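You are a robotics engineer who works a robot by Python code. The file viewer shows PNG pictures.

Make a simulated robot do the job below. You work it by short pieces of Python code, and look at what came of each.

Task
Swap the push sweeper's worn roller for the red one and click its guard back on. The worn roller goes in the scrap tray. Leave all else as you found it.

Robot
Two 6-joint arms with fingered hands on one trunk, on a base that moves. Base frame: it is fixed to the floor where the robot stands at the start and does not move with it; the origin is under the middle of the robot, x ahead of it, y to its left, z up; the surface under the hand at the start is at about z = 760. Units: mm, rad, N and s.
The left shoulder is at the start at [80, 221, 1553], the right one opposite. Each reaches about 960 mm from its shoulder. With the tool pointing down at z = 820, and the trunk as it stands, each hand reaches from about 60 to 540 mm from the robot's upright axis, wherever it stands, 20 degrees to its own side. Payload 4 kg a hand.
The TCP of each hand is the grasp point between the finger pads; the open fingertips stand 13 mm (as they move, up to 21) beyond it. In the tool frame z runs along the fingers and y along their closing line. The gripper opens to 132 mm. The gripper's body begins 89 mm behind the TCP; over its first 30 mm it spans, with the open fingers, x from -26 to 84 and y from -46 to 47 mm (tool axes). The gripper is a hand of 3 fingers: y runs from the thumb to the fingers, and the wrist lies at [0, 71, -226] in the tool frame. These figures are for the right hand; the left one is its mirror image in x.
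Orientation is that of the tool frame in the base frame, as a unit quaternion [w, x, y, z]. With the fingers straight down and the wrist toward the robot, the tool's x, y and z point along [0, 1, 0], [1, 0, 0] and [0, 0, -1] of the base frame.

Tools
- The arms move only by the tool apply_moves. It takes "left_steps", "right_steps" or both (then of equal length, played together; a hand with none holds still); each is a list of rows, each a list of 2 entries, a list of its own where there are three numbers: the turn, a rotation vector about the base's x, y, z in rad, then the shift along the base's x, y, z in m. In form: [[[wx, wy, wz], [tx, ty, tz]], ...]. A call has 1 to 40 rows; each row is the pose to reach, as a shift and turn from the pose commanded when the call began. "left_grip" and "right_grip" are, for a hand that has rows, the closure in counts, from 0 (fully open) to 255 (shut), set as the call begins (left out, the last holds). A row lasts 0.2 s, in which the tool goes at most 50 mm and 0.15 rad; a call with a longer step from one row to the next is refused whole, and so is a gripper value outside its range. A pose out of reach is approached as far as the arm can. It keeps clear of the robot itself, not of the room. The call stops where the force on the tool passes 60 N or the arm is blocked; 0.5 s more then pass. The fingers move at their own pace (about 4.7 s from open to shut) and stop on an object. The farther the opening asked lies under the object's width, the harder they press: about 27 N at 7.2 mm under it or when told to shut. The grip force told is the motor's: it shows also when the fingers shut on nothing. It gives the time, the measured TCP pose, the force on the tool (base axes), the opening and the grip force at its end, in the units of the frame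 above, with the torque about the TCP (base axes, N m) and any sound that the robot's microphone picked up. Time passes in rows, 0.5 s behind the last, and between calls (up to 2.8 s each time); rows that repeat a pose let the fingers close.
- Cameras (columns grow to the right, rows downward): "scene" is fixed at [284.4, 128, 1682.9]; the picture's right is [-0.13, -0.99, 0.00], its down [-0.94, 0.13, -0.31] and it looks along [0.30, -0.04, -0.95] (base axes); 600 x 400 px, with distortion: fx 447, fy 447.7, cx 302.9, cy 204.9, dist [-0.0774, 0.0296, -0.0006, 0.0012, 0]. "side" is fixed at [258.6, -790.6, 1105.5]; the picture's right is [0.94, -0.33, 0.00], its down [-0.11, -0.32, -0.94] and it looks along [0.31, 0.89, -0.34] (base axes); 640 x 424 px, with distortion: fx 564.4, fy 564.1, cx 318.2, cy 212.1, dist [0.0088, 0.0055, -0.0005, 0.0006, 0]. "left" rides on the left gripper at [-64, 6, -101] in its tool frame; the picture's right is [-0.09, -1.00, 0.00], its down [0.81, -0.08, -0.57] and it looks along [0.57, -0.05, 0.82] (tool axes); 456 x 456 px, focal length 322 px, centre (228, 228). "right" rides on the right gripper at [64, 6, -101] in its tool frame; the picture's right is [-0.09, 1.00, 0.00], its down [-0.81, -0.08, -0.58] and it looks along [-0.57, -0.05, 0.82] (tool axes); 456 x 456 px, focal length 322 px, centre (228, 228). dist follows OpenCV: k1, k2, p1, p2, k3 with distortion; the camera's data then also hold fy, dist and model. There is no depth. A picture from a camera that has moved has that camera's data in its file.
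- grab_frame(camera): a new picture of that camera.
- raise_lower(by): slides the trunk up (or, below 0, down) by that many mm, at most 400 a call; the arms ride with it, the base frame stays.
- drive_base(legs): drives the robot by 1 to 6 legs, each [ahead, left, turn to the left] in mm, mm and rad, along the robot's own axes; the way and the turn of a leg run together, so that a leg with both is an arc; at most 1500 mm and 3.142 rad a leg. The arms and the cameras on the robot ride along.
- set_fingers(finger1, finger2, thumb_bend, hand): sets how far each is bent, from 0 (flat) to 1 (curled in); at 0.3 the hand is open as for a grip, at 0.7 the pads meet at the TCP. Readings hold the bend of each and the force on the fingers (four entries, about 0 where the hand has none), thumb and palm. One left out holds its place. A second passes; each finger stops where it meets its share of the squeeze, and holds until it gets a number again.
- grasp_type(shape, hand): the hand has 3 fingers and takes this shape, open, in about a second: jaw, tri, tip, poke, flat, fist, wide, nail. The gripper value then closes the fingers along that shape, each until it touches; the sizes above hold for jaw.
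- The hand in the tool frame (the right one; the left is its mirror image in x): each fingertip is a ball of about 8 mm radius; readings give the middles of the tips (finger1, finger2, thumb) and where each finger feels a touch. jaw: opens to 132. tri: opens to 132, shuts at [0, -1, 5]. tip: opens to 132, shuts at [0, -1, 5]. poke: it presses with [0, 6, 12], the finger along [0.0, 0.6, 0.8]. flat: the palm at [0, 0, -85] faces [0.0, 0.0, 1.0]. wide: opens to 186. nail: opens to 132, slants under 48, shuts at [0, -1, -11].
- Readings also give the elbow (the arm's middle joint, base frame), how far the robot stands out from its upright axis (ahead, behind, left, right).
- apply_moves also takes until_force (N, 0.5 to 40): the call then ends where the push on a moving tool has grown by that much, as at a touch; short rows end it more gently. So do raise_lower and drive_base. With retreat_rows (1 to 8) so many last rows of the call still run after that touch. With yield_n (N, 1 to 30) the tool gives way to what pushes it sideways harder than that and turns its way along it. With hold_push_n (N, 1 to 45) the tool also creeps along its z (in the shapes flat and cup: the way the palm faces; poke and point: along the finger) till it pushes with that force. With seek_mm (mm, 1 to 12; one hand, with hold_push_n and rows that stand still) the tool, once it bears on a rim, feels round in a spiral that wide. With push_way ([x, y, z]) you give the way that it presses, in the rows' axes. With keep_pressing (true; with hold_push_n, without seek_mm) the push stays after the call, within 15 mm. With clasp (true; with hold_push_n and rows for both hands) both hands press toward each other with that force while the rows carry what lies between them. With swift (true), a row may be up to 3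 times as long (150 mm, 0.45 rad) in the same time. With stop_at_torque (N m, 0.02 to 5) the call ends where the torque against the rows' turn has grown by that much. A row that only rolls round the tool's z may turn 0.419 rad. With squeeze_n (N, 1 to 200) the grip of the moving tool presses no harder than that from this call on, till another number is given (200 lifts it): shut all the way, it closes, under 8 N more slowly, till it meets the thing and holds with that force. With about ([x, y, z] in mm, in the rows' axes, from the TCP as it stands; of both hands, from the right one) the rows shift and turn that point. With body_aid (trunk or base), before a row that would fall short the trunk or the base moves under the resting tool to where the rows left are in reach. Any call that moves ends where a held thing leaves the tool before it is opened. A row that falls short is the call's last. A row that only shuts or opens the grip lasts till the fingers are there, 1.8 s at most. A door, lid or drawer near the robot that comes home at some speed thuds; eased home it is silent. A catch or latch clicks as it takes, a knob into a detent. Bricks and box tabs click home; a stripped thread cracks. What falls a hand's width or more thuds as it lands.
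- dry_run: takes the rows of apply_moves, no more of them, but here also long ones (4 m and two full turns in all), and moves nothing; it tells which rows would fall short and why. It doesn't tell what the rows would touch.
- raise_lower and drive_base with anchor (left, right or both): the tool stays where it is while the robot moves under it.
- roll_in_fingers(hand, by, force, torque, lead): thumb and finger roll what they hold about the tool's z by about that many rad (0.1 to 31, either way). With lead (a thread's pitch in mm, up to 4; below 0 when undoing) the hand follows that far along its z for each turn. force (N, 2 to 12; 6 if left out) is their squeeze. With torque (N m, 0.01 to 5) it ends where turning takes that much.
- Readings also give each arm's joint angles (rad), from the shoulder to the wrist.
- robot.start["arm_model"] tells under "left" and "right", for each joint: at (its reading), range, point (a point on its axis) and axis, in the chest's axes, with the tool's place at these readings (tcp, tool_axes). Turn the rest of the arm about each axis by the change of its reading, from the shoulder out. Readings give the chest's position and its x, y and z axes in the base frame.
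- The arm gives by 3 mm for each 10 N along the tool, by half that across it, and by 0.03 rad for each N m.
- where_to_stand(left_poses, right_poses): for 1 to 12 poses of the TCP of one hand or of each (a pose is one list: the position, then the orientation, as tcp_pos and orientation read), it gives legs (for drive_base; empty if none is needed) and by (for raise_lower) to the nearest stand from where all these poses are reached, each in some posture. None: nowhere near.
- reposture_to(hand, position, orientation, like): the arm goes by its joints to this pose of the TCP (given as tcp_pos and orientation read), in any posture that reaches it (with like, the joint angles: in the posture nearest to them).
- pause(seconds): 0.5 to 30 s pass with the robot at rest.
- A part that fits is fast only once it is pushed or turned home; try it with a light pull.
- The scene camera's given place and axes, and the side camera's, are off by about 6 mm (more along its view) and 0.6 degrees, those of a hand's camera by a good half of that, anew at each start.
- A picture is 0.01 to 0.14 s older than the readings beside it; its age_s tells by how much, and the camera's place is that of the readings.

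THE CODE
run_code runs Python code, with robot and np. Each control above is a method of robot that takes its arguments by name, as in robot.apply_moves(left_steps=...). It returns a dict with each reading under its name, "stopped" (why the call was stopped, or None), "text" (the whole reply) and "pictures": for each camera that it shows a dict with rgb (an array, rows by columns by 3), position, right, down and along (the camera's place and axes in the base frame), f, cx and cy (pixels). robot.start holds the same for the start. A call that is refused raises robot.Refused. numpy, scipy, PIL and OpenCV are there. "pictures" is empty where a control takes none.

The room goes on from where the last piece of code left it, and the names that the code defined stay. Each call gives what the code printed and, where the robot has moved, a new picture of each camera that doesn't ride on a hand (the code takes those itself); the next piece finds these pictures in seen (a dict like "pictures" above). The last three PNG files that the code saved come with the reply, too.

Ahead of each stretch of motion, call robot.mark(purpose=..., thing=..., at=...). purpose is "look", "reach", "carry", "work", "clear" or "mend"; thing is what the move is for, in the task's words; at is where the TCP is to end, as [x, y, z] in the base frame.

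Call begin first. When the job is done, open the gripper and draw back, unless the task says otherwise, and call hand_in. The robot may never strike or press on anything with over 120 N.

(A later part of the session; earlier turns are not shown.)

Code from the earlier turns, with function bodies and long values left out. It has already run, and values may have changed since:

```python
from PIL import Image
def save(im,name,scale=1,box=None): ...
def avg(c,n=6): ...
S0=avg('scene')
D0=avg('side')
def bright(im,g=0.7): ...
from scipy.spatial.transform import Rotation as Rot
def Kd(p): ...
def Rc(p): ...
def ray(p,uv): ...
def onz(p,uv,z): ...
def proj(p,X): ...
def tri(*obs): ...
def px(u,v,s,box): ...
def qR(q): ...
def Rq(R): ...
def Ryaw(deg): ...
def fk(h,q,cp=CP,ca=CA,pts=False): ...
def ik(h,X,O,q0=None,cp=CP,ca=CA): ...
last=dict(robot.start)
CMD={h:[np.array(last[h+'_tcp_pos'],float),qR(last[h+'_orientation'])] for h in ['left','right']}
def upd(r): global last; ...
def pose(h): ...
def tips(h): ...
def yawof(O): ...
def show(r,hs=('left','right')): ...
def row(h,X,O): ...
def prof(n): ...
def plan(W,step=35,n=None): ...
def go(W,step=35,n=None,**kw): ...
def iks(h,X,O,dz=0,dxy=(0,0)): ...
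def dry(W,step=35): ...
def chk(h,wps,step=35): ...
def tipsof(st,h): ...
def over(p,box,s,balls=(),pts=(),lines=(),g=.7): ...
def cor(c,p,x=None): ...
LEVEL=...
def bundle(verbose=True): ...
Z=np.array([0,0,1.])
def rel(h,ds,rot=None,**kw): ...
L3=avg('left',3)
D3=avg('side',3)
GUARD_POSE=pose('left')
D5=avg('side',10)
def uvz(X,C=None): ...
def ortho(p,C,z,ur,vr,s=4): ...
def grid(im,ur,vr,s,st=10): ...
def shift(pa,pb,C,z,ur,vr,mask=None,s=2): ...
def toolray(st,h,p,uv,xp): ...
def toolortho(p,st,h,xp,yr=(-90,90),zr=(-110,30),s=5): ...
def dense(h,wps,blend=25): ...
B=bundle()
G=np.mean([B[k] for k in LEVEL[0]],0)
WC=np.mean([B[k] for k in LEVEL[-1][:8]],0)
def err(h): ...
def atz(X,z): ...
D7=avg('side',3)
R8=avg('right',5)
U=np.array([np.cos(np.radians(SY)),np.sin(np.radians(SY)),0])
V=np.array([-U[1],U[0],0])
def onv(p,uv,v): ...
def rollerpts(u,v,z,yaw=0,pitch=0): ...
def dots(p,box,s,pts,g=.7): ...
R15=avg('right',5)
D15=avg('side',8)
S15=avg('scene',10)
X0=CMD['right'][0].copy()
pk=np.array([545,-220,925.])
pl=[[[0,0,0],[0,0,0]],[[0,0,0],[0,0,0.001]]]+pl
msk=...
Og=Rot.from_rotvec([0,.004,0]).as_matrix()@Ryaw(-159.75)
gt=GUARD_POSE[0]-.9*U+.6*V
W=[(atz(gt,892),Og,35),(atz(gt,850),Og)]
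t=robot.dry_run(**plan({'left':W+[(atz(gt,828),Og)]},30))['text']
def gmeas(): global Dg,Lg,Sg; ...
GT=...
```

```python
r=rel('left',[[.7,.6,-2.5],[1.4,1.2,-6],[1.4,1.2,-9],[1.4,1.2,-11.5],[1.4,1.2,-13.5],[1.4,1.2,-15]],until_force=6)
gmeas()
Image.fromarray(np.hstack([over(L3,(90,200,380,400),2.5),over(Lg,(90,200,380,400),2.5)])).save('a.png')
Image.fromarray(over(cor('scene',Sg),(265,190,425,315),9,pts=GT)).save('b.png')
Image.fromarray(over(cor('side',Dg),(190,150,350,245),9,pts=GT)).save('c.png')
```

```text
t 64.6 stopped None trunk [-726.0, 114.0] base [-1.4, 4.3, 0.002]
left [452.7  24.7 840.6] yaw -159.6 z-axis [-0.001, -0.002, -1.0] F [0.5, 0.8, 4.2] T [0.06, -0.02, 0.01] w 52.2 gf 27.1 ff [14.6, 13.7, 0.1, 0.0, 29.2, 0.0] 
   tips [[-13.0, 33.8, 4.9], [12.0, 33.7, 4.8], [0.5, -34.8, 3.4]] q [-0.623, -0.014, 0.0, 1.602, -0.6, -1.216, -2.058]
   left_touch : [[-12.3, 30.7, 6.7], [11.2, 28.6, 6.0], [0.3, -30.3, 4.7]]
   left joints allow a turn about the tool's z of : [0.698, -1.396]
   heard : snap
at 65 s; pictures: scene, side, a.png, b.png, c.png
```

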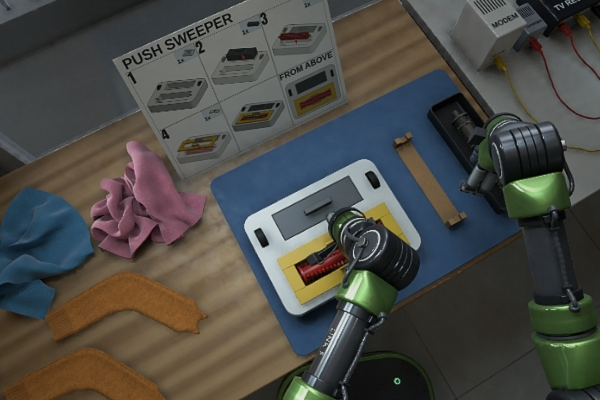

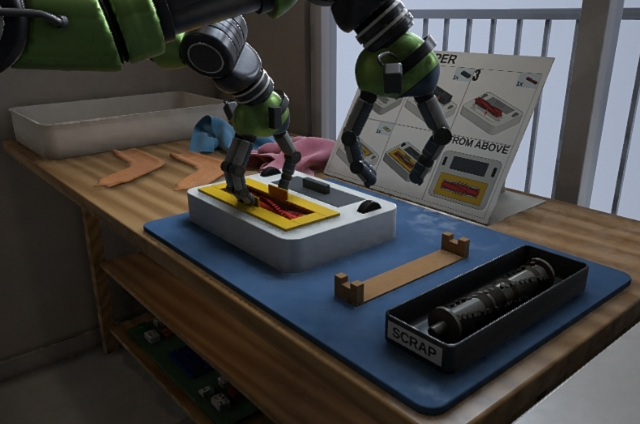

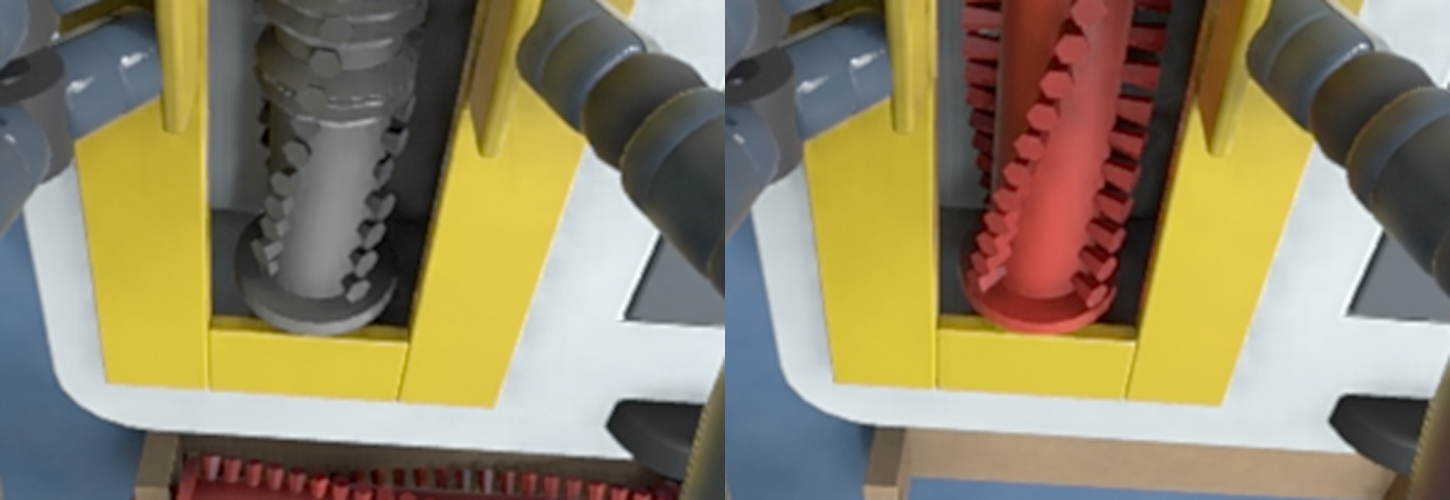

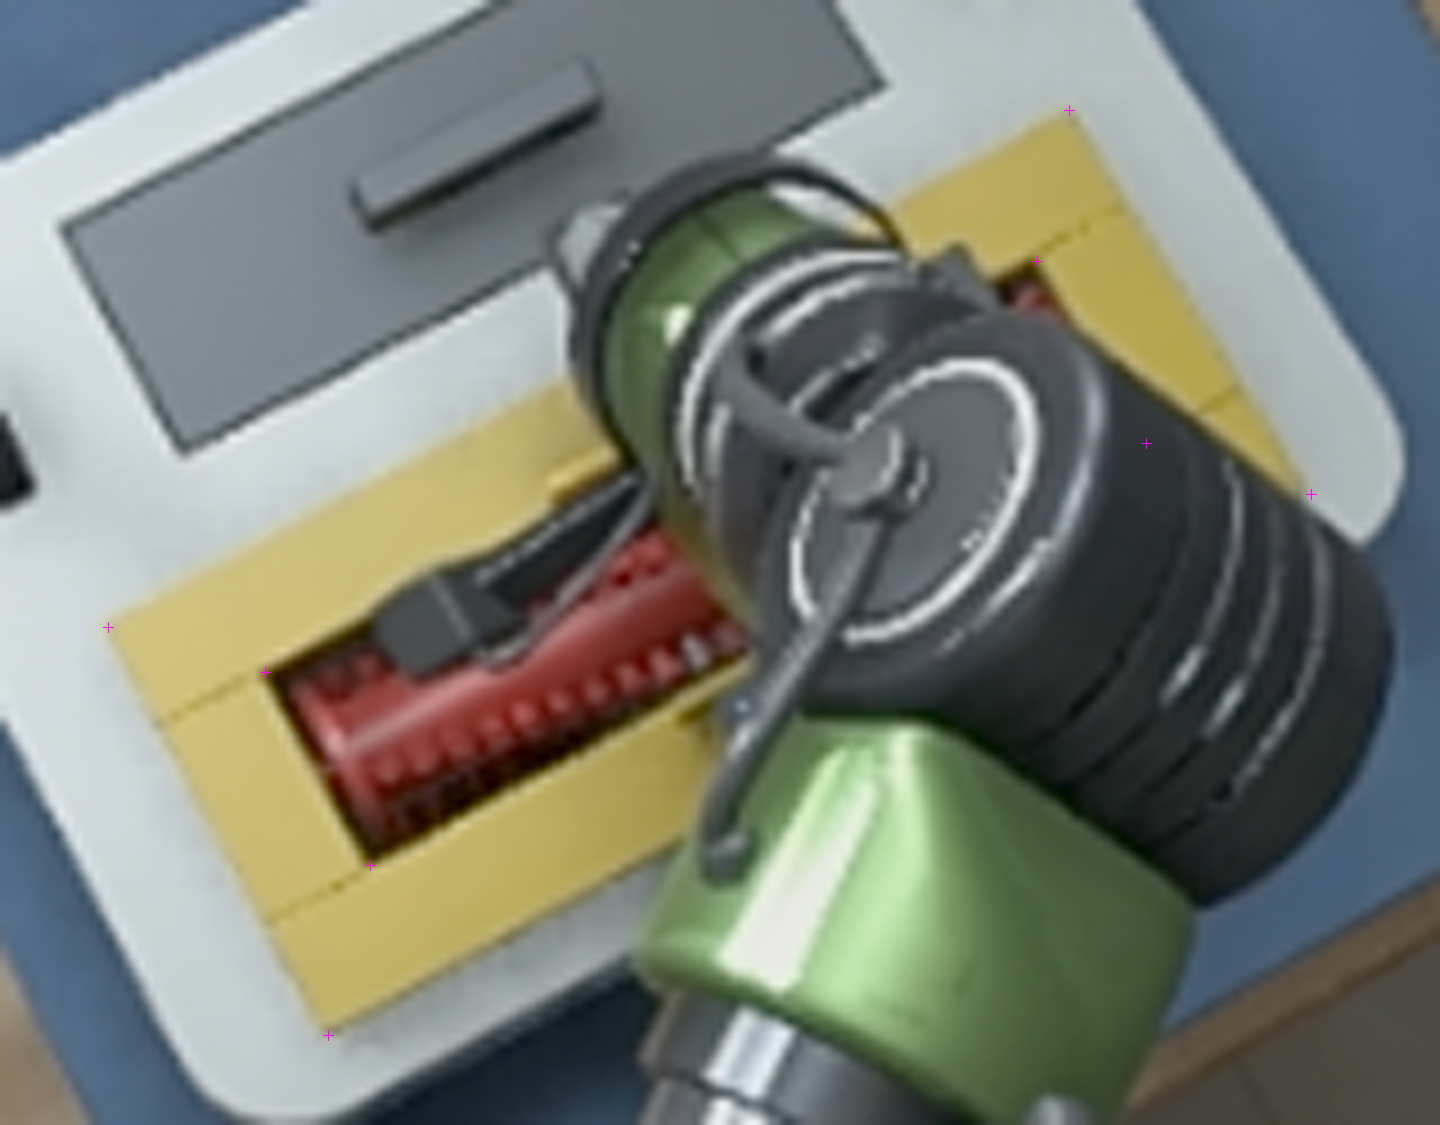

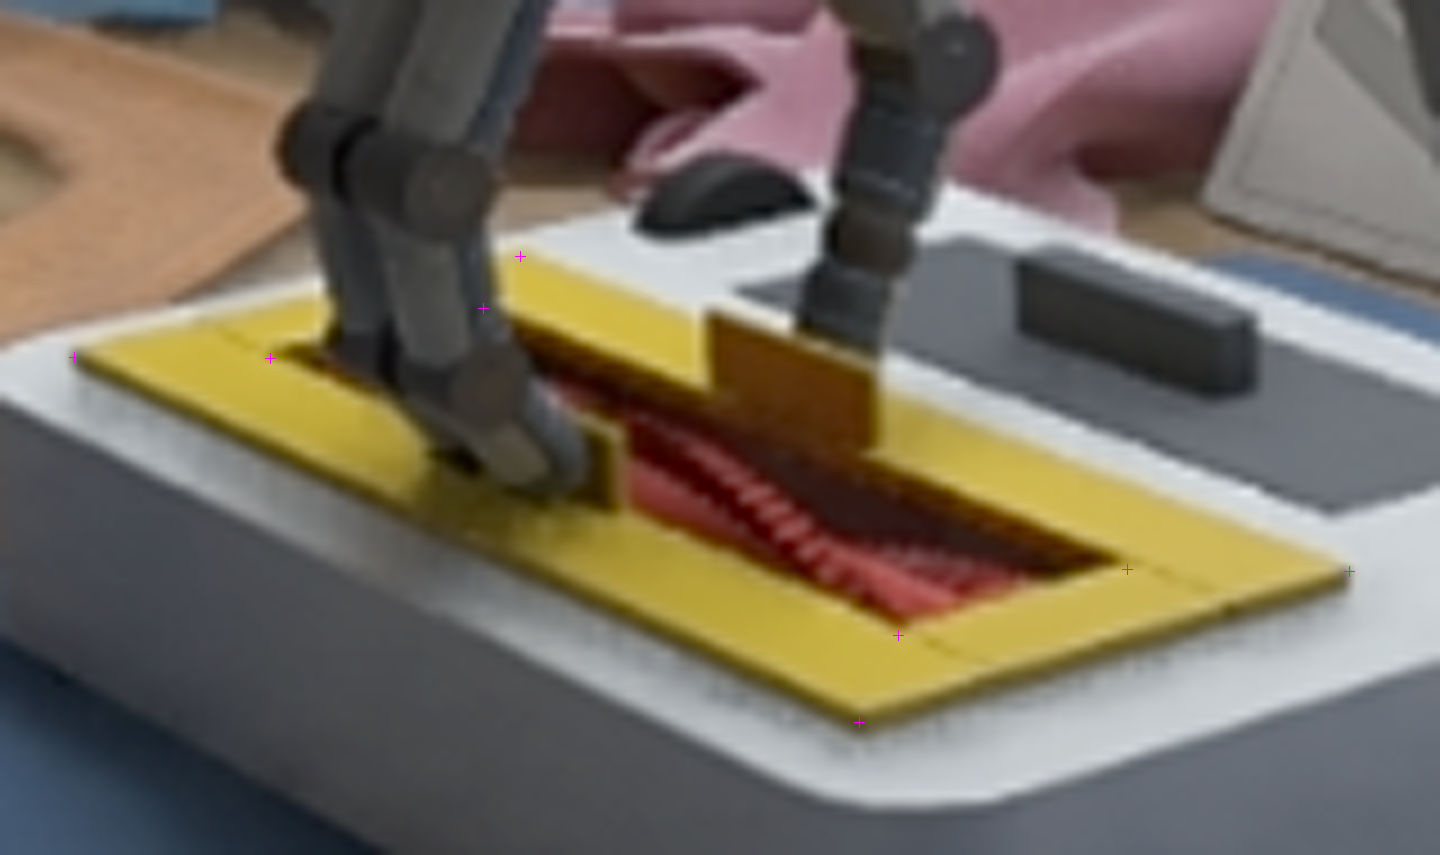

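```python
Dg0=Dg
robot.mark(purpose='work',thing='guard',at=[453,25,839])
r=rel('left',[[0,0,-1.5],[0,0,-3],[0,0,-4.2],[0,0,-5]],until_force=18)
gmeas()
def yedge(p,cols,r0,r1):
    im=p['rgb'].astype(float);y=np.clip((im[...,0]+im[...,1])/2-im[...,2],0,None);out=[]
    for c in cols:
        w=y[r0:r1,c[0]:c[1]].sum(1);out.append(round(float((w*np.arange(r0,r1)).sum()/w.sum()),2))
    return out
for n,p in [('start',D0),('gripped',D3),('snap',Dg0),('pressed',Dg)]: print(n,yedge(p,[(200,212)],180,205),yedge(p,[(275,285)],218,240),yedge(p,[(326,338)],203,228))
Image.fromarray(np.vstack([over(cor('side',p),(190,170,350,240),8,pts=GT) for p in (D3,Dg)])).save('c.png')
```

```text
t 65.6 stopped None trunk [-726.0, 114.0] base [-1.5, 4.3, 0.002]
left [452.3  25.7 839. ] yaw -159.6 z-axis [0.0, -0.0, -1.0] F [-5.9, 2.3, 16.2] T [0.09, 0.02, 0.01] w 52.4 gf 26.8 ff [18.4, 16.7, 0.0, 0.0, 33.9, 0.0] 
   tips [[-13.0, 33.8, 4.9], [12.0, 33.7, 4.8], [0.5, -34.8, 3.4]] q [-0.623, -0.009, 0.0, 1.592, -0.604, -1.213, -2.054]
   left_touch : [[-12.0, 30.5, 7.6], [10.5, 30.0, 6.6], [-0.7, -30.4, 6.1]]
   left joints allow a turn about the tool's z of : [0.698, -1.396]
start [188.59] [222.65] [213.27]
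gripped [188.34] [222.68] [213.27]
snap [187.88] [222.35] [212.61]
pressed [188.43] [222.82] [213.28]
at 66 s; pictures: scene, side, c.png
```

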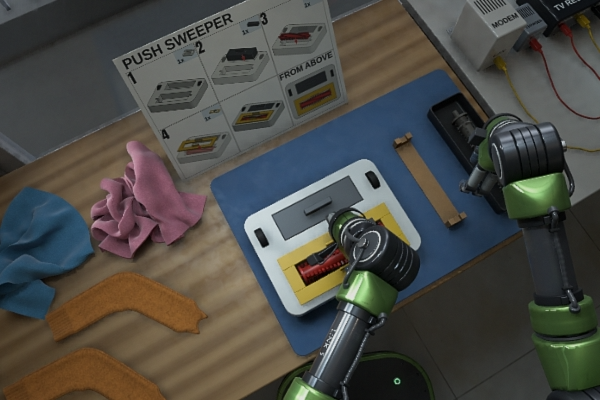

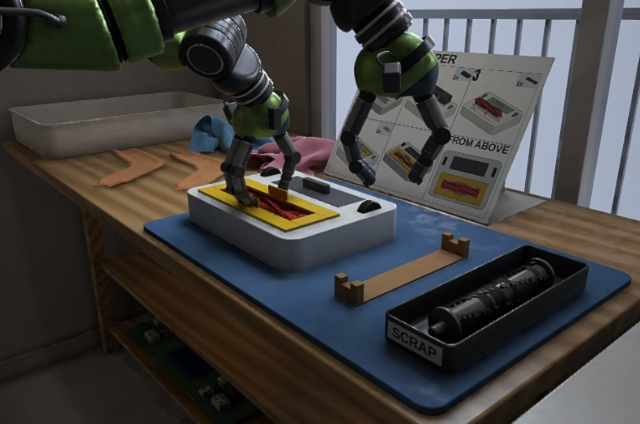

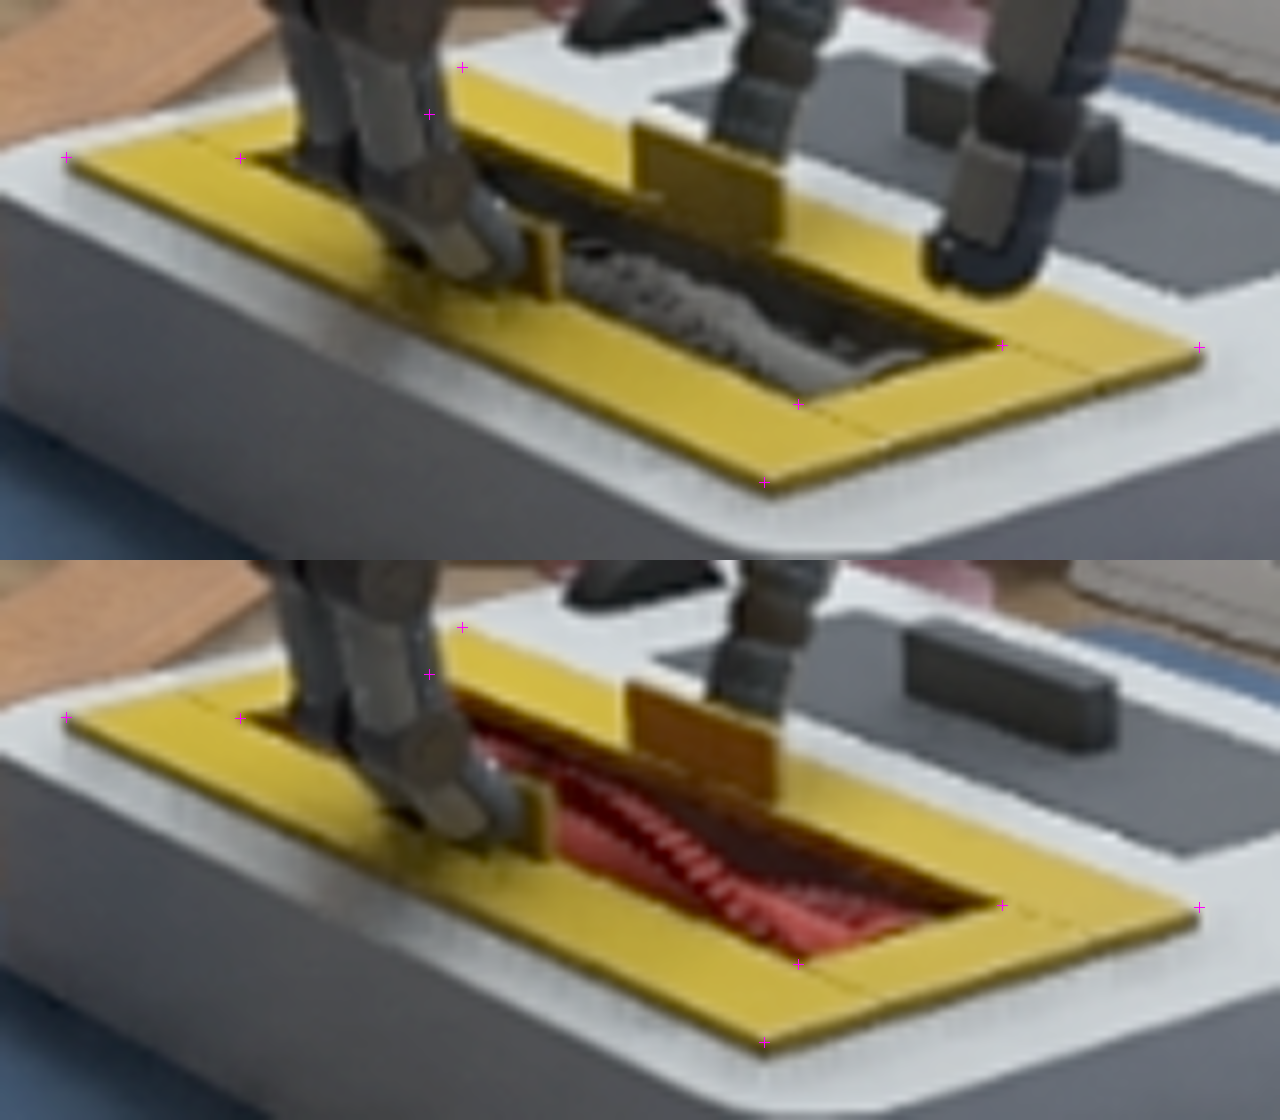

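```python
robot.mark(purpose='work',thing='guard',at=[453,25,840])
r=rel('left',[[0,0,2.5],[0,0,4.8],[0,0,6.3],[0,0,6.3],[0,0,6.3],[0,0,6.3]])
gmeas()
print('F',np.mean([robot.grab_frame(camera='left').get('left_force',[0,0,0]) for i in range(6)],0))
for n,p in [('pull',Dg)]: print(n,yedge(p,[(200,212)],180,205),yedge(p,[(275,285)],218,240),yedge(p,[(326,338)],203,228))
```

```text
t 66.9 stopped None trunk [-726.0, 114.0] base [-1.3, 4.3, 0.002]
left [452.1  25.7 839.1] yaw -159.6 z-axis [0.0, -0.0, -1.0] F [-1.7, 0.6, 1.5] T [0.07, -0.12, 0.02] w 52.6 gf 26.8 ff [14.0, 13.3, 0.0, 0.1, 29.4, 0.1] 
   tips [[-13.0, 33.8, 4.9], [12.0, 33.7, 4.8], [0.5, -34.8, 3.4]] q [-0.625, -0.014, 0.0, 1.6, -0.604, -1.216, -2.054]
   left_mean force : [-0.94, 0.95, 1.68]
   left_touch : [[-12.4, 29.7, 4.4], [10.6, 29.2, 5.0], [0.1, -29.5, 4.1]]
   right_mean force : [-0.06, 0.04, -0.11]
   left joints allow a turn about the tool's z of : [0.698, -1.396]
F [0. 0. 0.]
pull [188.43] [222.81] [213.27]
at 67 s; pictures: scene, side
```

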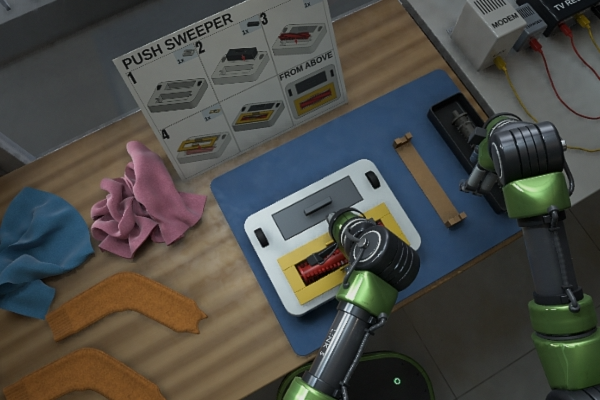

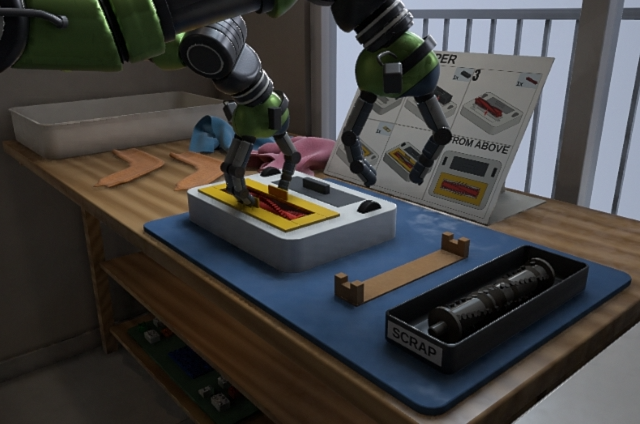

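```python
r=rel('left',[[0,0,1],[0,0,2],[0,0,2],[0,0,2],[0,0,2]])
gmeas()
for n,p in [('pull',Dg)]: print(n,yedge(p,[(200,212)],180,205),yedge(p,[(275,285)],218,240),yedge(p,[(326,338)],203,228))
```

```text
t 68.0 stopped None trunk [-726.0, 114.0] base [-1.4, 4.3, 0.002]
left [452.2  25.8 839.2] yaw -159.6 z-axis [-0.001, -0.002, -1.0] F [-1.6, -1.2, -3.8] T [0.02, -0.11, 0.0] w 52.6 gf 27.1 ff [13.9, 13.4, 0.0, 0.1, 26.8, 0.0] 
   tips [[-13.0, 33.8, 4.9], [12.0, 33.7, 4.8], [0.5, -34.8, 3.4]] q [-0.623, -0.014, 0.0, 1.602, -0.602, -1.216, -2.058]
   left_mean force : [-2.03, -2.2, -2.79]
   left_touch : [[-12.1, 29.0, 4.7], [11.0, 29.6, 5.1], [-0.2, -29.8, 3.3]]
   right_mean force : [0.14, 0.37, -0.1]
   left joints allow a turn about the tool's z of : [0.698, -1.396]
pull [188.41] [222.79] [213.26]
at 68 s; pictures: scene, side
```

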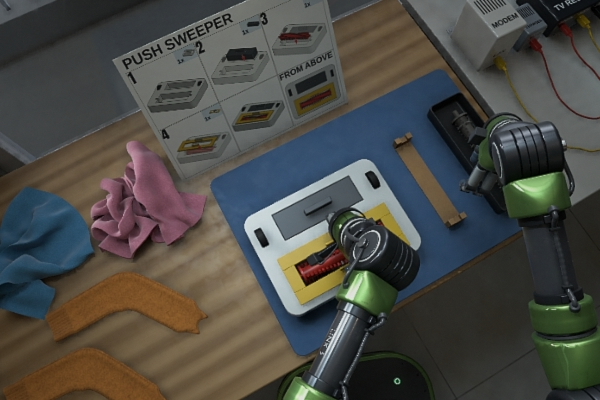

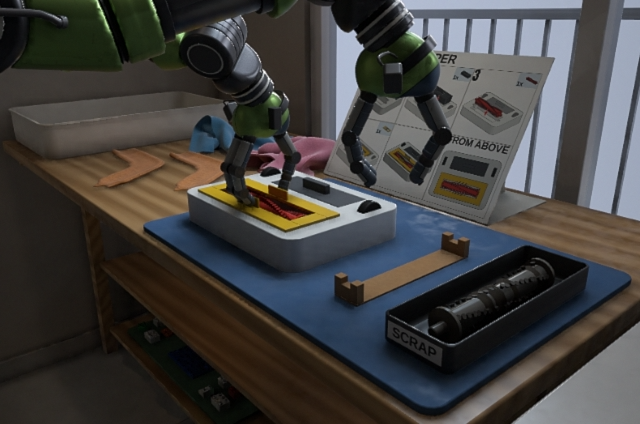

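```python
X0=CMD['left'][0].copy();pk=np.array([400,215,945.])
W=[(atz(X0,905),CMD['left'][1],40),(pk,Ryaw(-150))]
pl=[[[0,0,0],[0,0,-.001]]]*4+plan({'left':W},32)['left_steps']
robot.mark(purpose='clear',thing='guard',at=pk.tolist())
r=upd(robot.apply_moves(left_steps=pl,right_steps=[[[0,0,0],[0,0,0]]]*len(pl),left_grip=0,right_grip=0));show(r)
gmeas()
print('final',yedge(Dg,[(200,212)],180,205),yedge(Dg,[(275,285)],218,240),yedge(Dg,[(326,338)],203,228))
print('sweeper',shift(cor('scene',S0),cor('scene',Sg),WC,819,(-85,175),(-165,165),msk))
print('guard',shift(cor('scene',S0),cor('scene',Sg),WC,824,(-85,175),(-165,165),lambda u,v:(abs(u)<58)&(v>-130)&(v<60)&~((abs(u)<32)&(abs(v)<106))))
save(bright(Sg['rgb']),'a.png',4,(235,75,565,335))
save(bright(Dg['rgb']),'b.png',3,(170,140,640,400))
```

```text
t 71.4 stopped None trunk [-726.0, 114.0] base [-1.4, 4.3, 0.002]
left [397.8 213.1 947.7] yaw -150.0 z-axis [-0.004, -0.007, -1.0] F [0.7, 0.2, 0.1] T [0.0, -0.03, 0.01] w 131.9 gf 0.1 ff [0.0, 0.0, 0.0, 0.0, 0.1, 0.0] 
   tips [[-11.5, 74.1, 5.4], [11.9, 74.6, 5.2], [0.0, -75.1, 4.2]] q [-0.161, -0.311, 0.0, 2.194, -0.424, -1.33, -2.473]
right [ 547.1 -221.1  924.9] yaw 155.0 z-axis [0.006, 0.006, -1.0] F [0.4, 0.7, -0.2] T [-0.02, 0.0, 0.01] w 131.4 gf 0.1 ff [0.0, 0.0, 0.1, 0.1, 0.0, 0.0] 
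   tips [[12.3, 74.2, 5.3], [-12.2, 73.4, 5.0], [-0.1, -75.5, 3.9]] q [-0.072, 0.059, 0.0, 1.768, -0.337, -1.21, -2.616]
   left joints allow a turn about the tool's z of : [0.349, -1.047]
   right joints allow a turn about the tool's z of : [1.396, -0.175]
final [188.46] [222.78] [213.26]
sweeper {'du': np.float64(-0.43), 'dv': np.float64(0.62), 'dyaw': -0.21, 'cc': 0.998}
guard {'du': np.float64(-0.37), 'dv': np.float64(0.65), 'dyaw': -0.15, 'cc': 0.989}
at 71 s; pictures: scene, side, a.png, b.png
```

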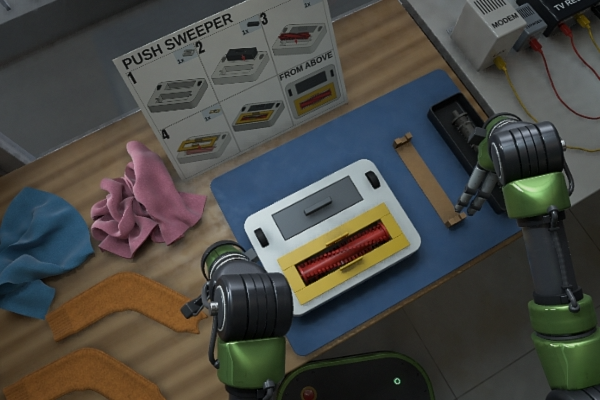

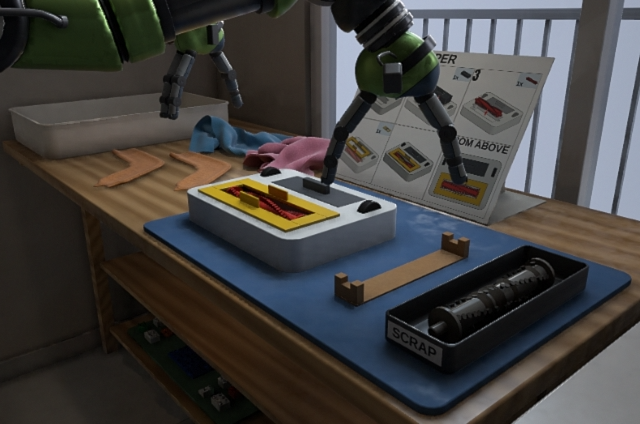

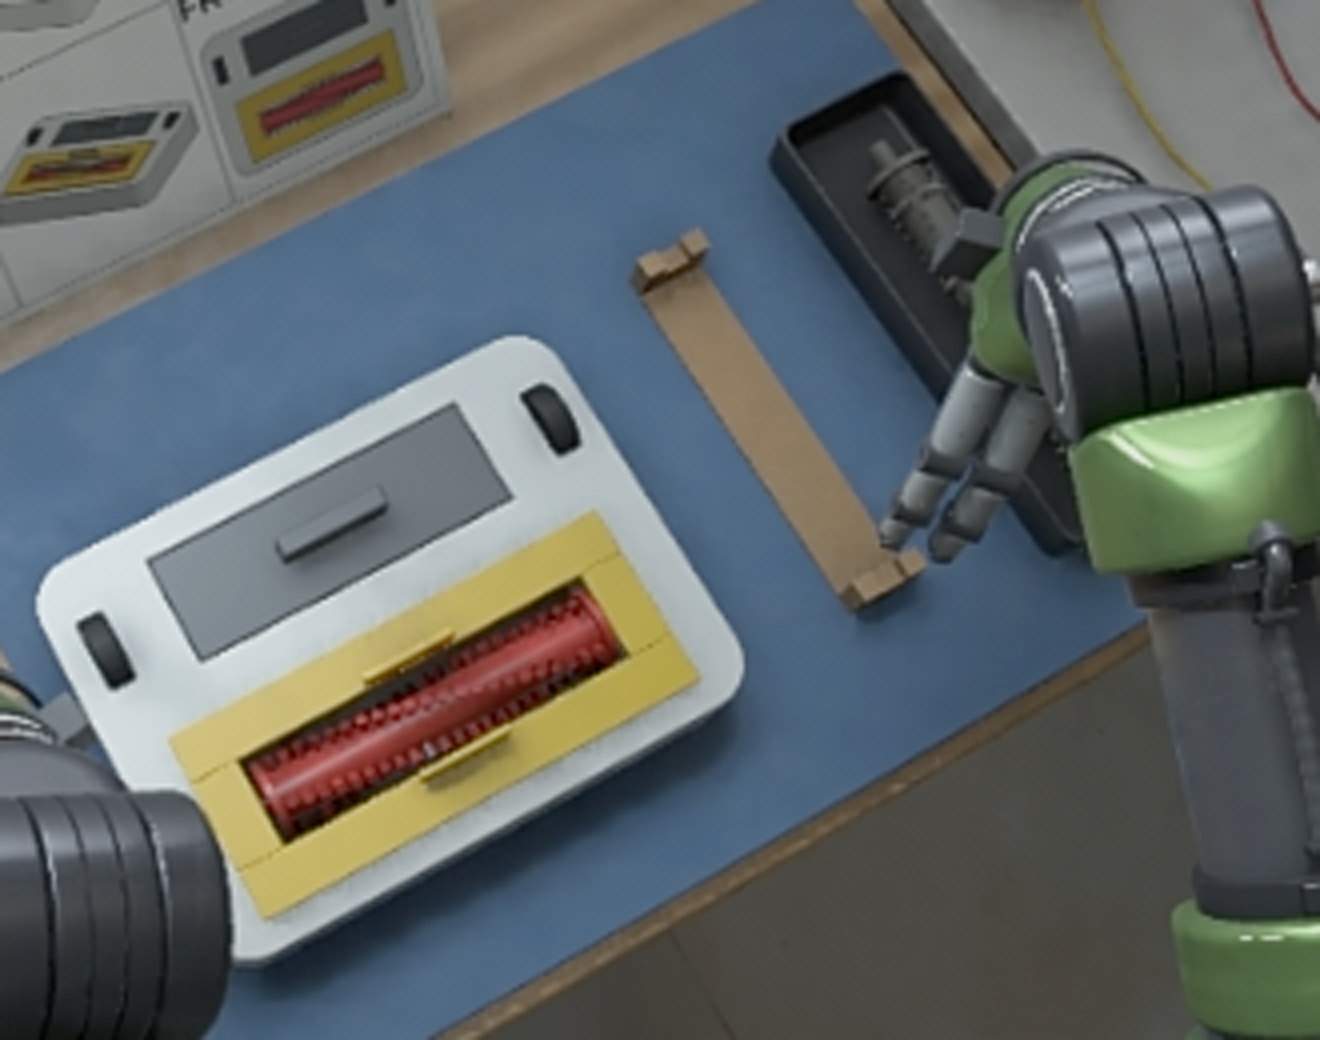

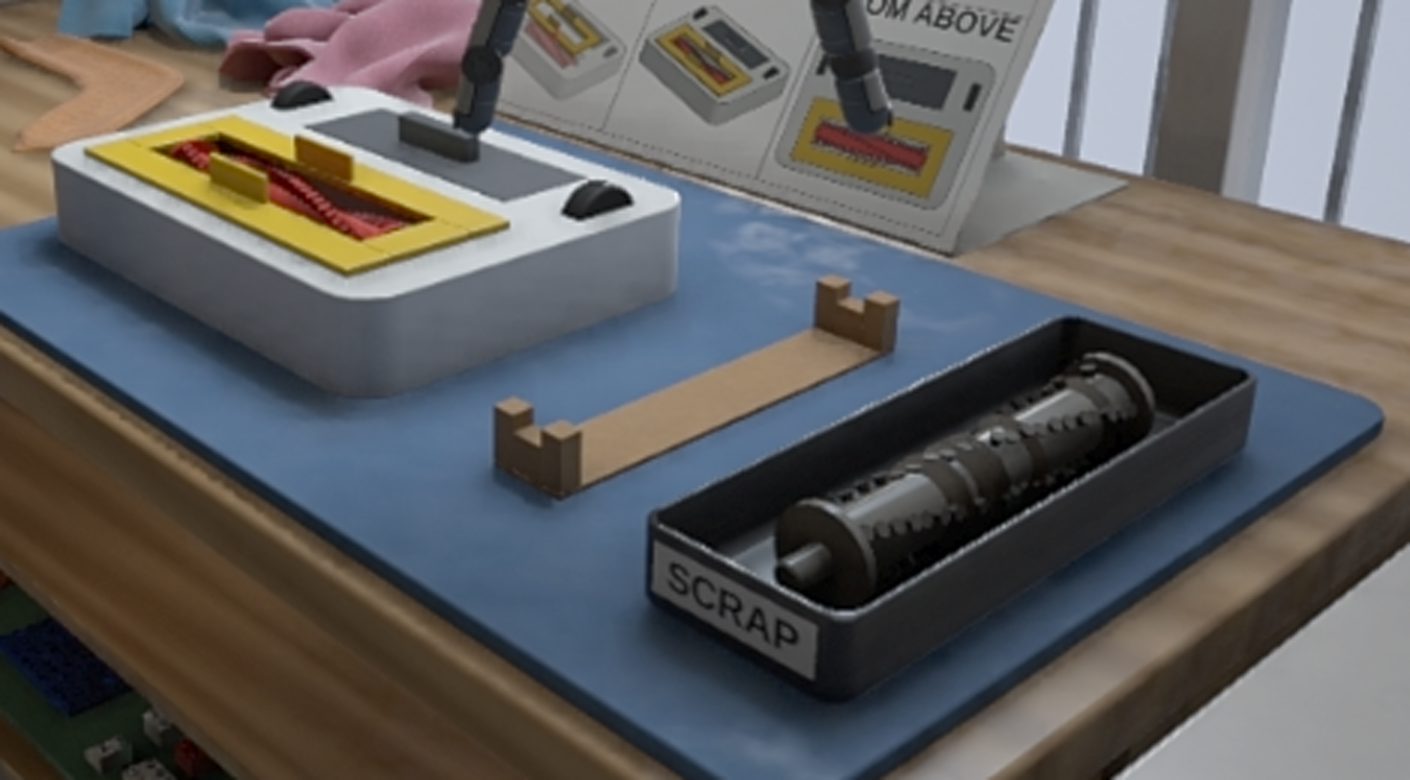

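Request:
hand_in()

```text
Handed in.
```

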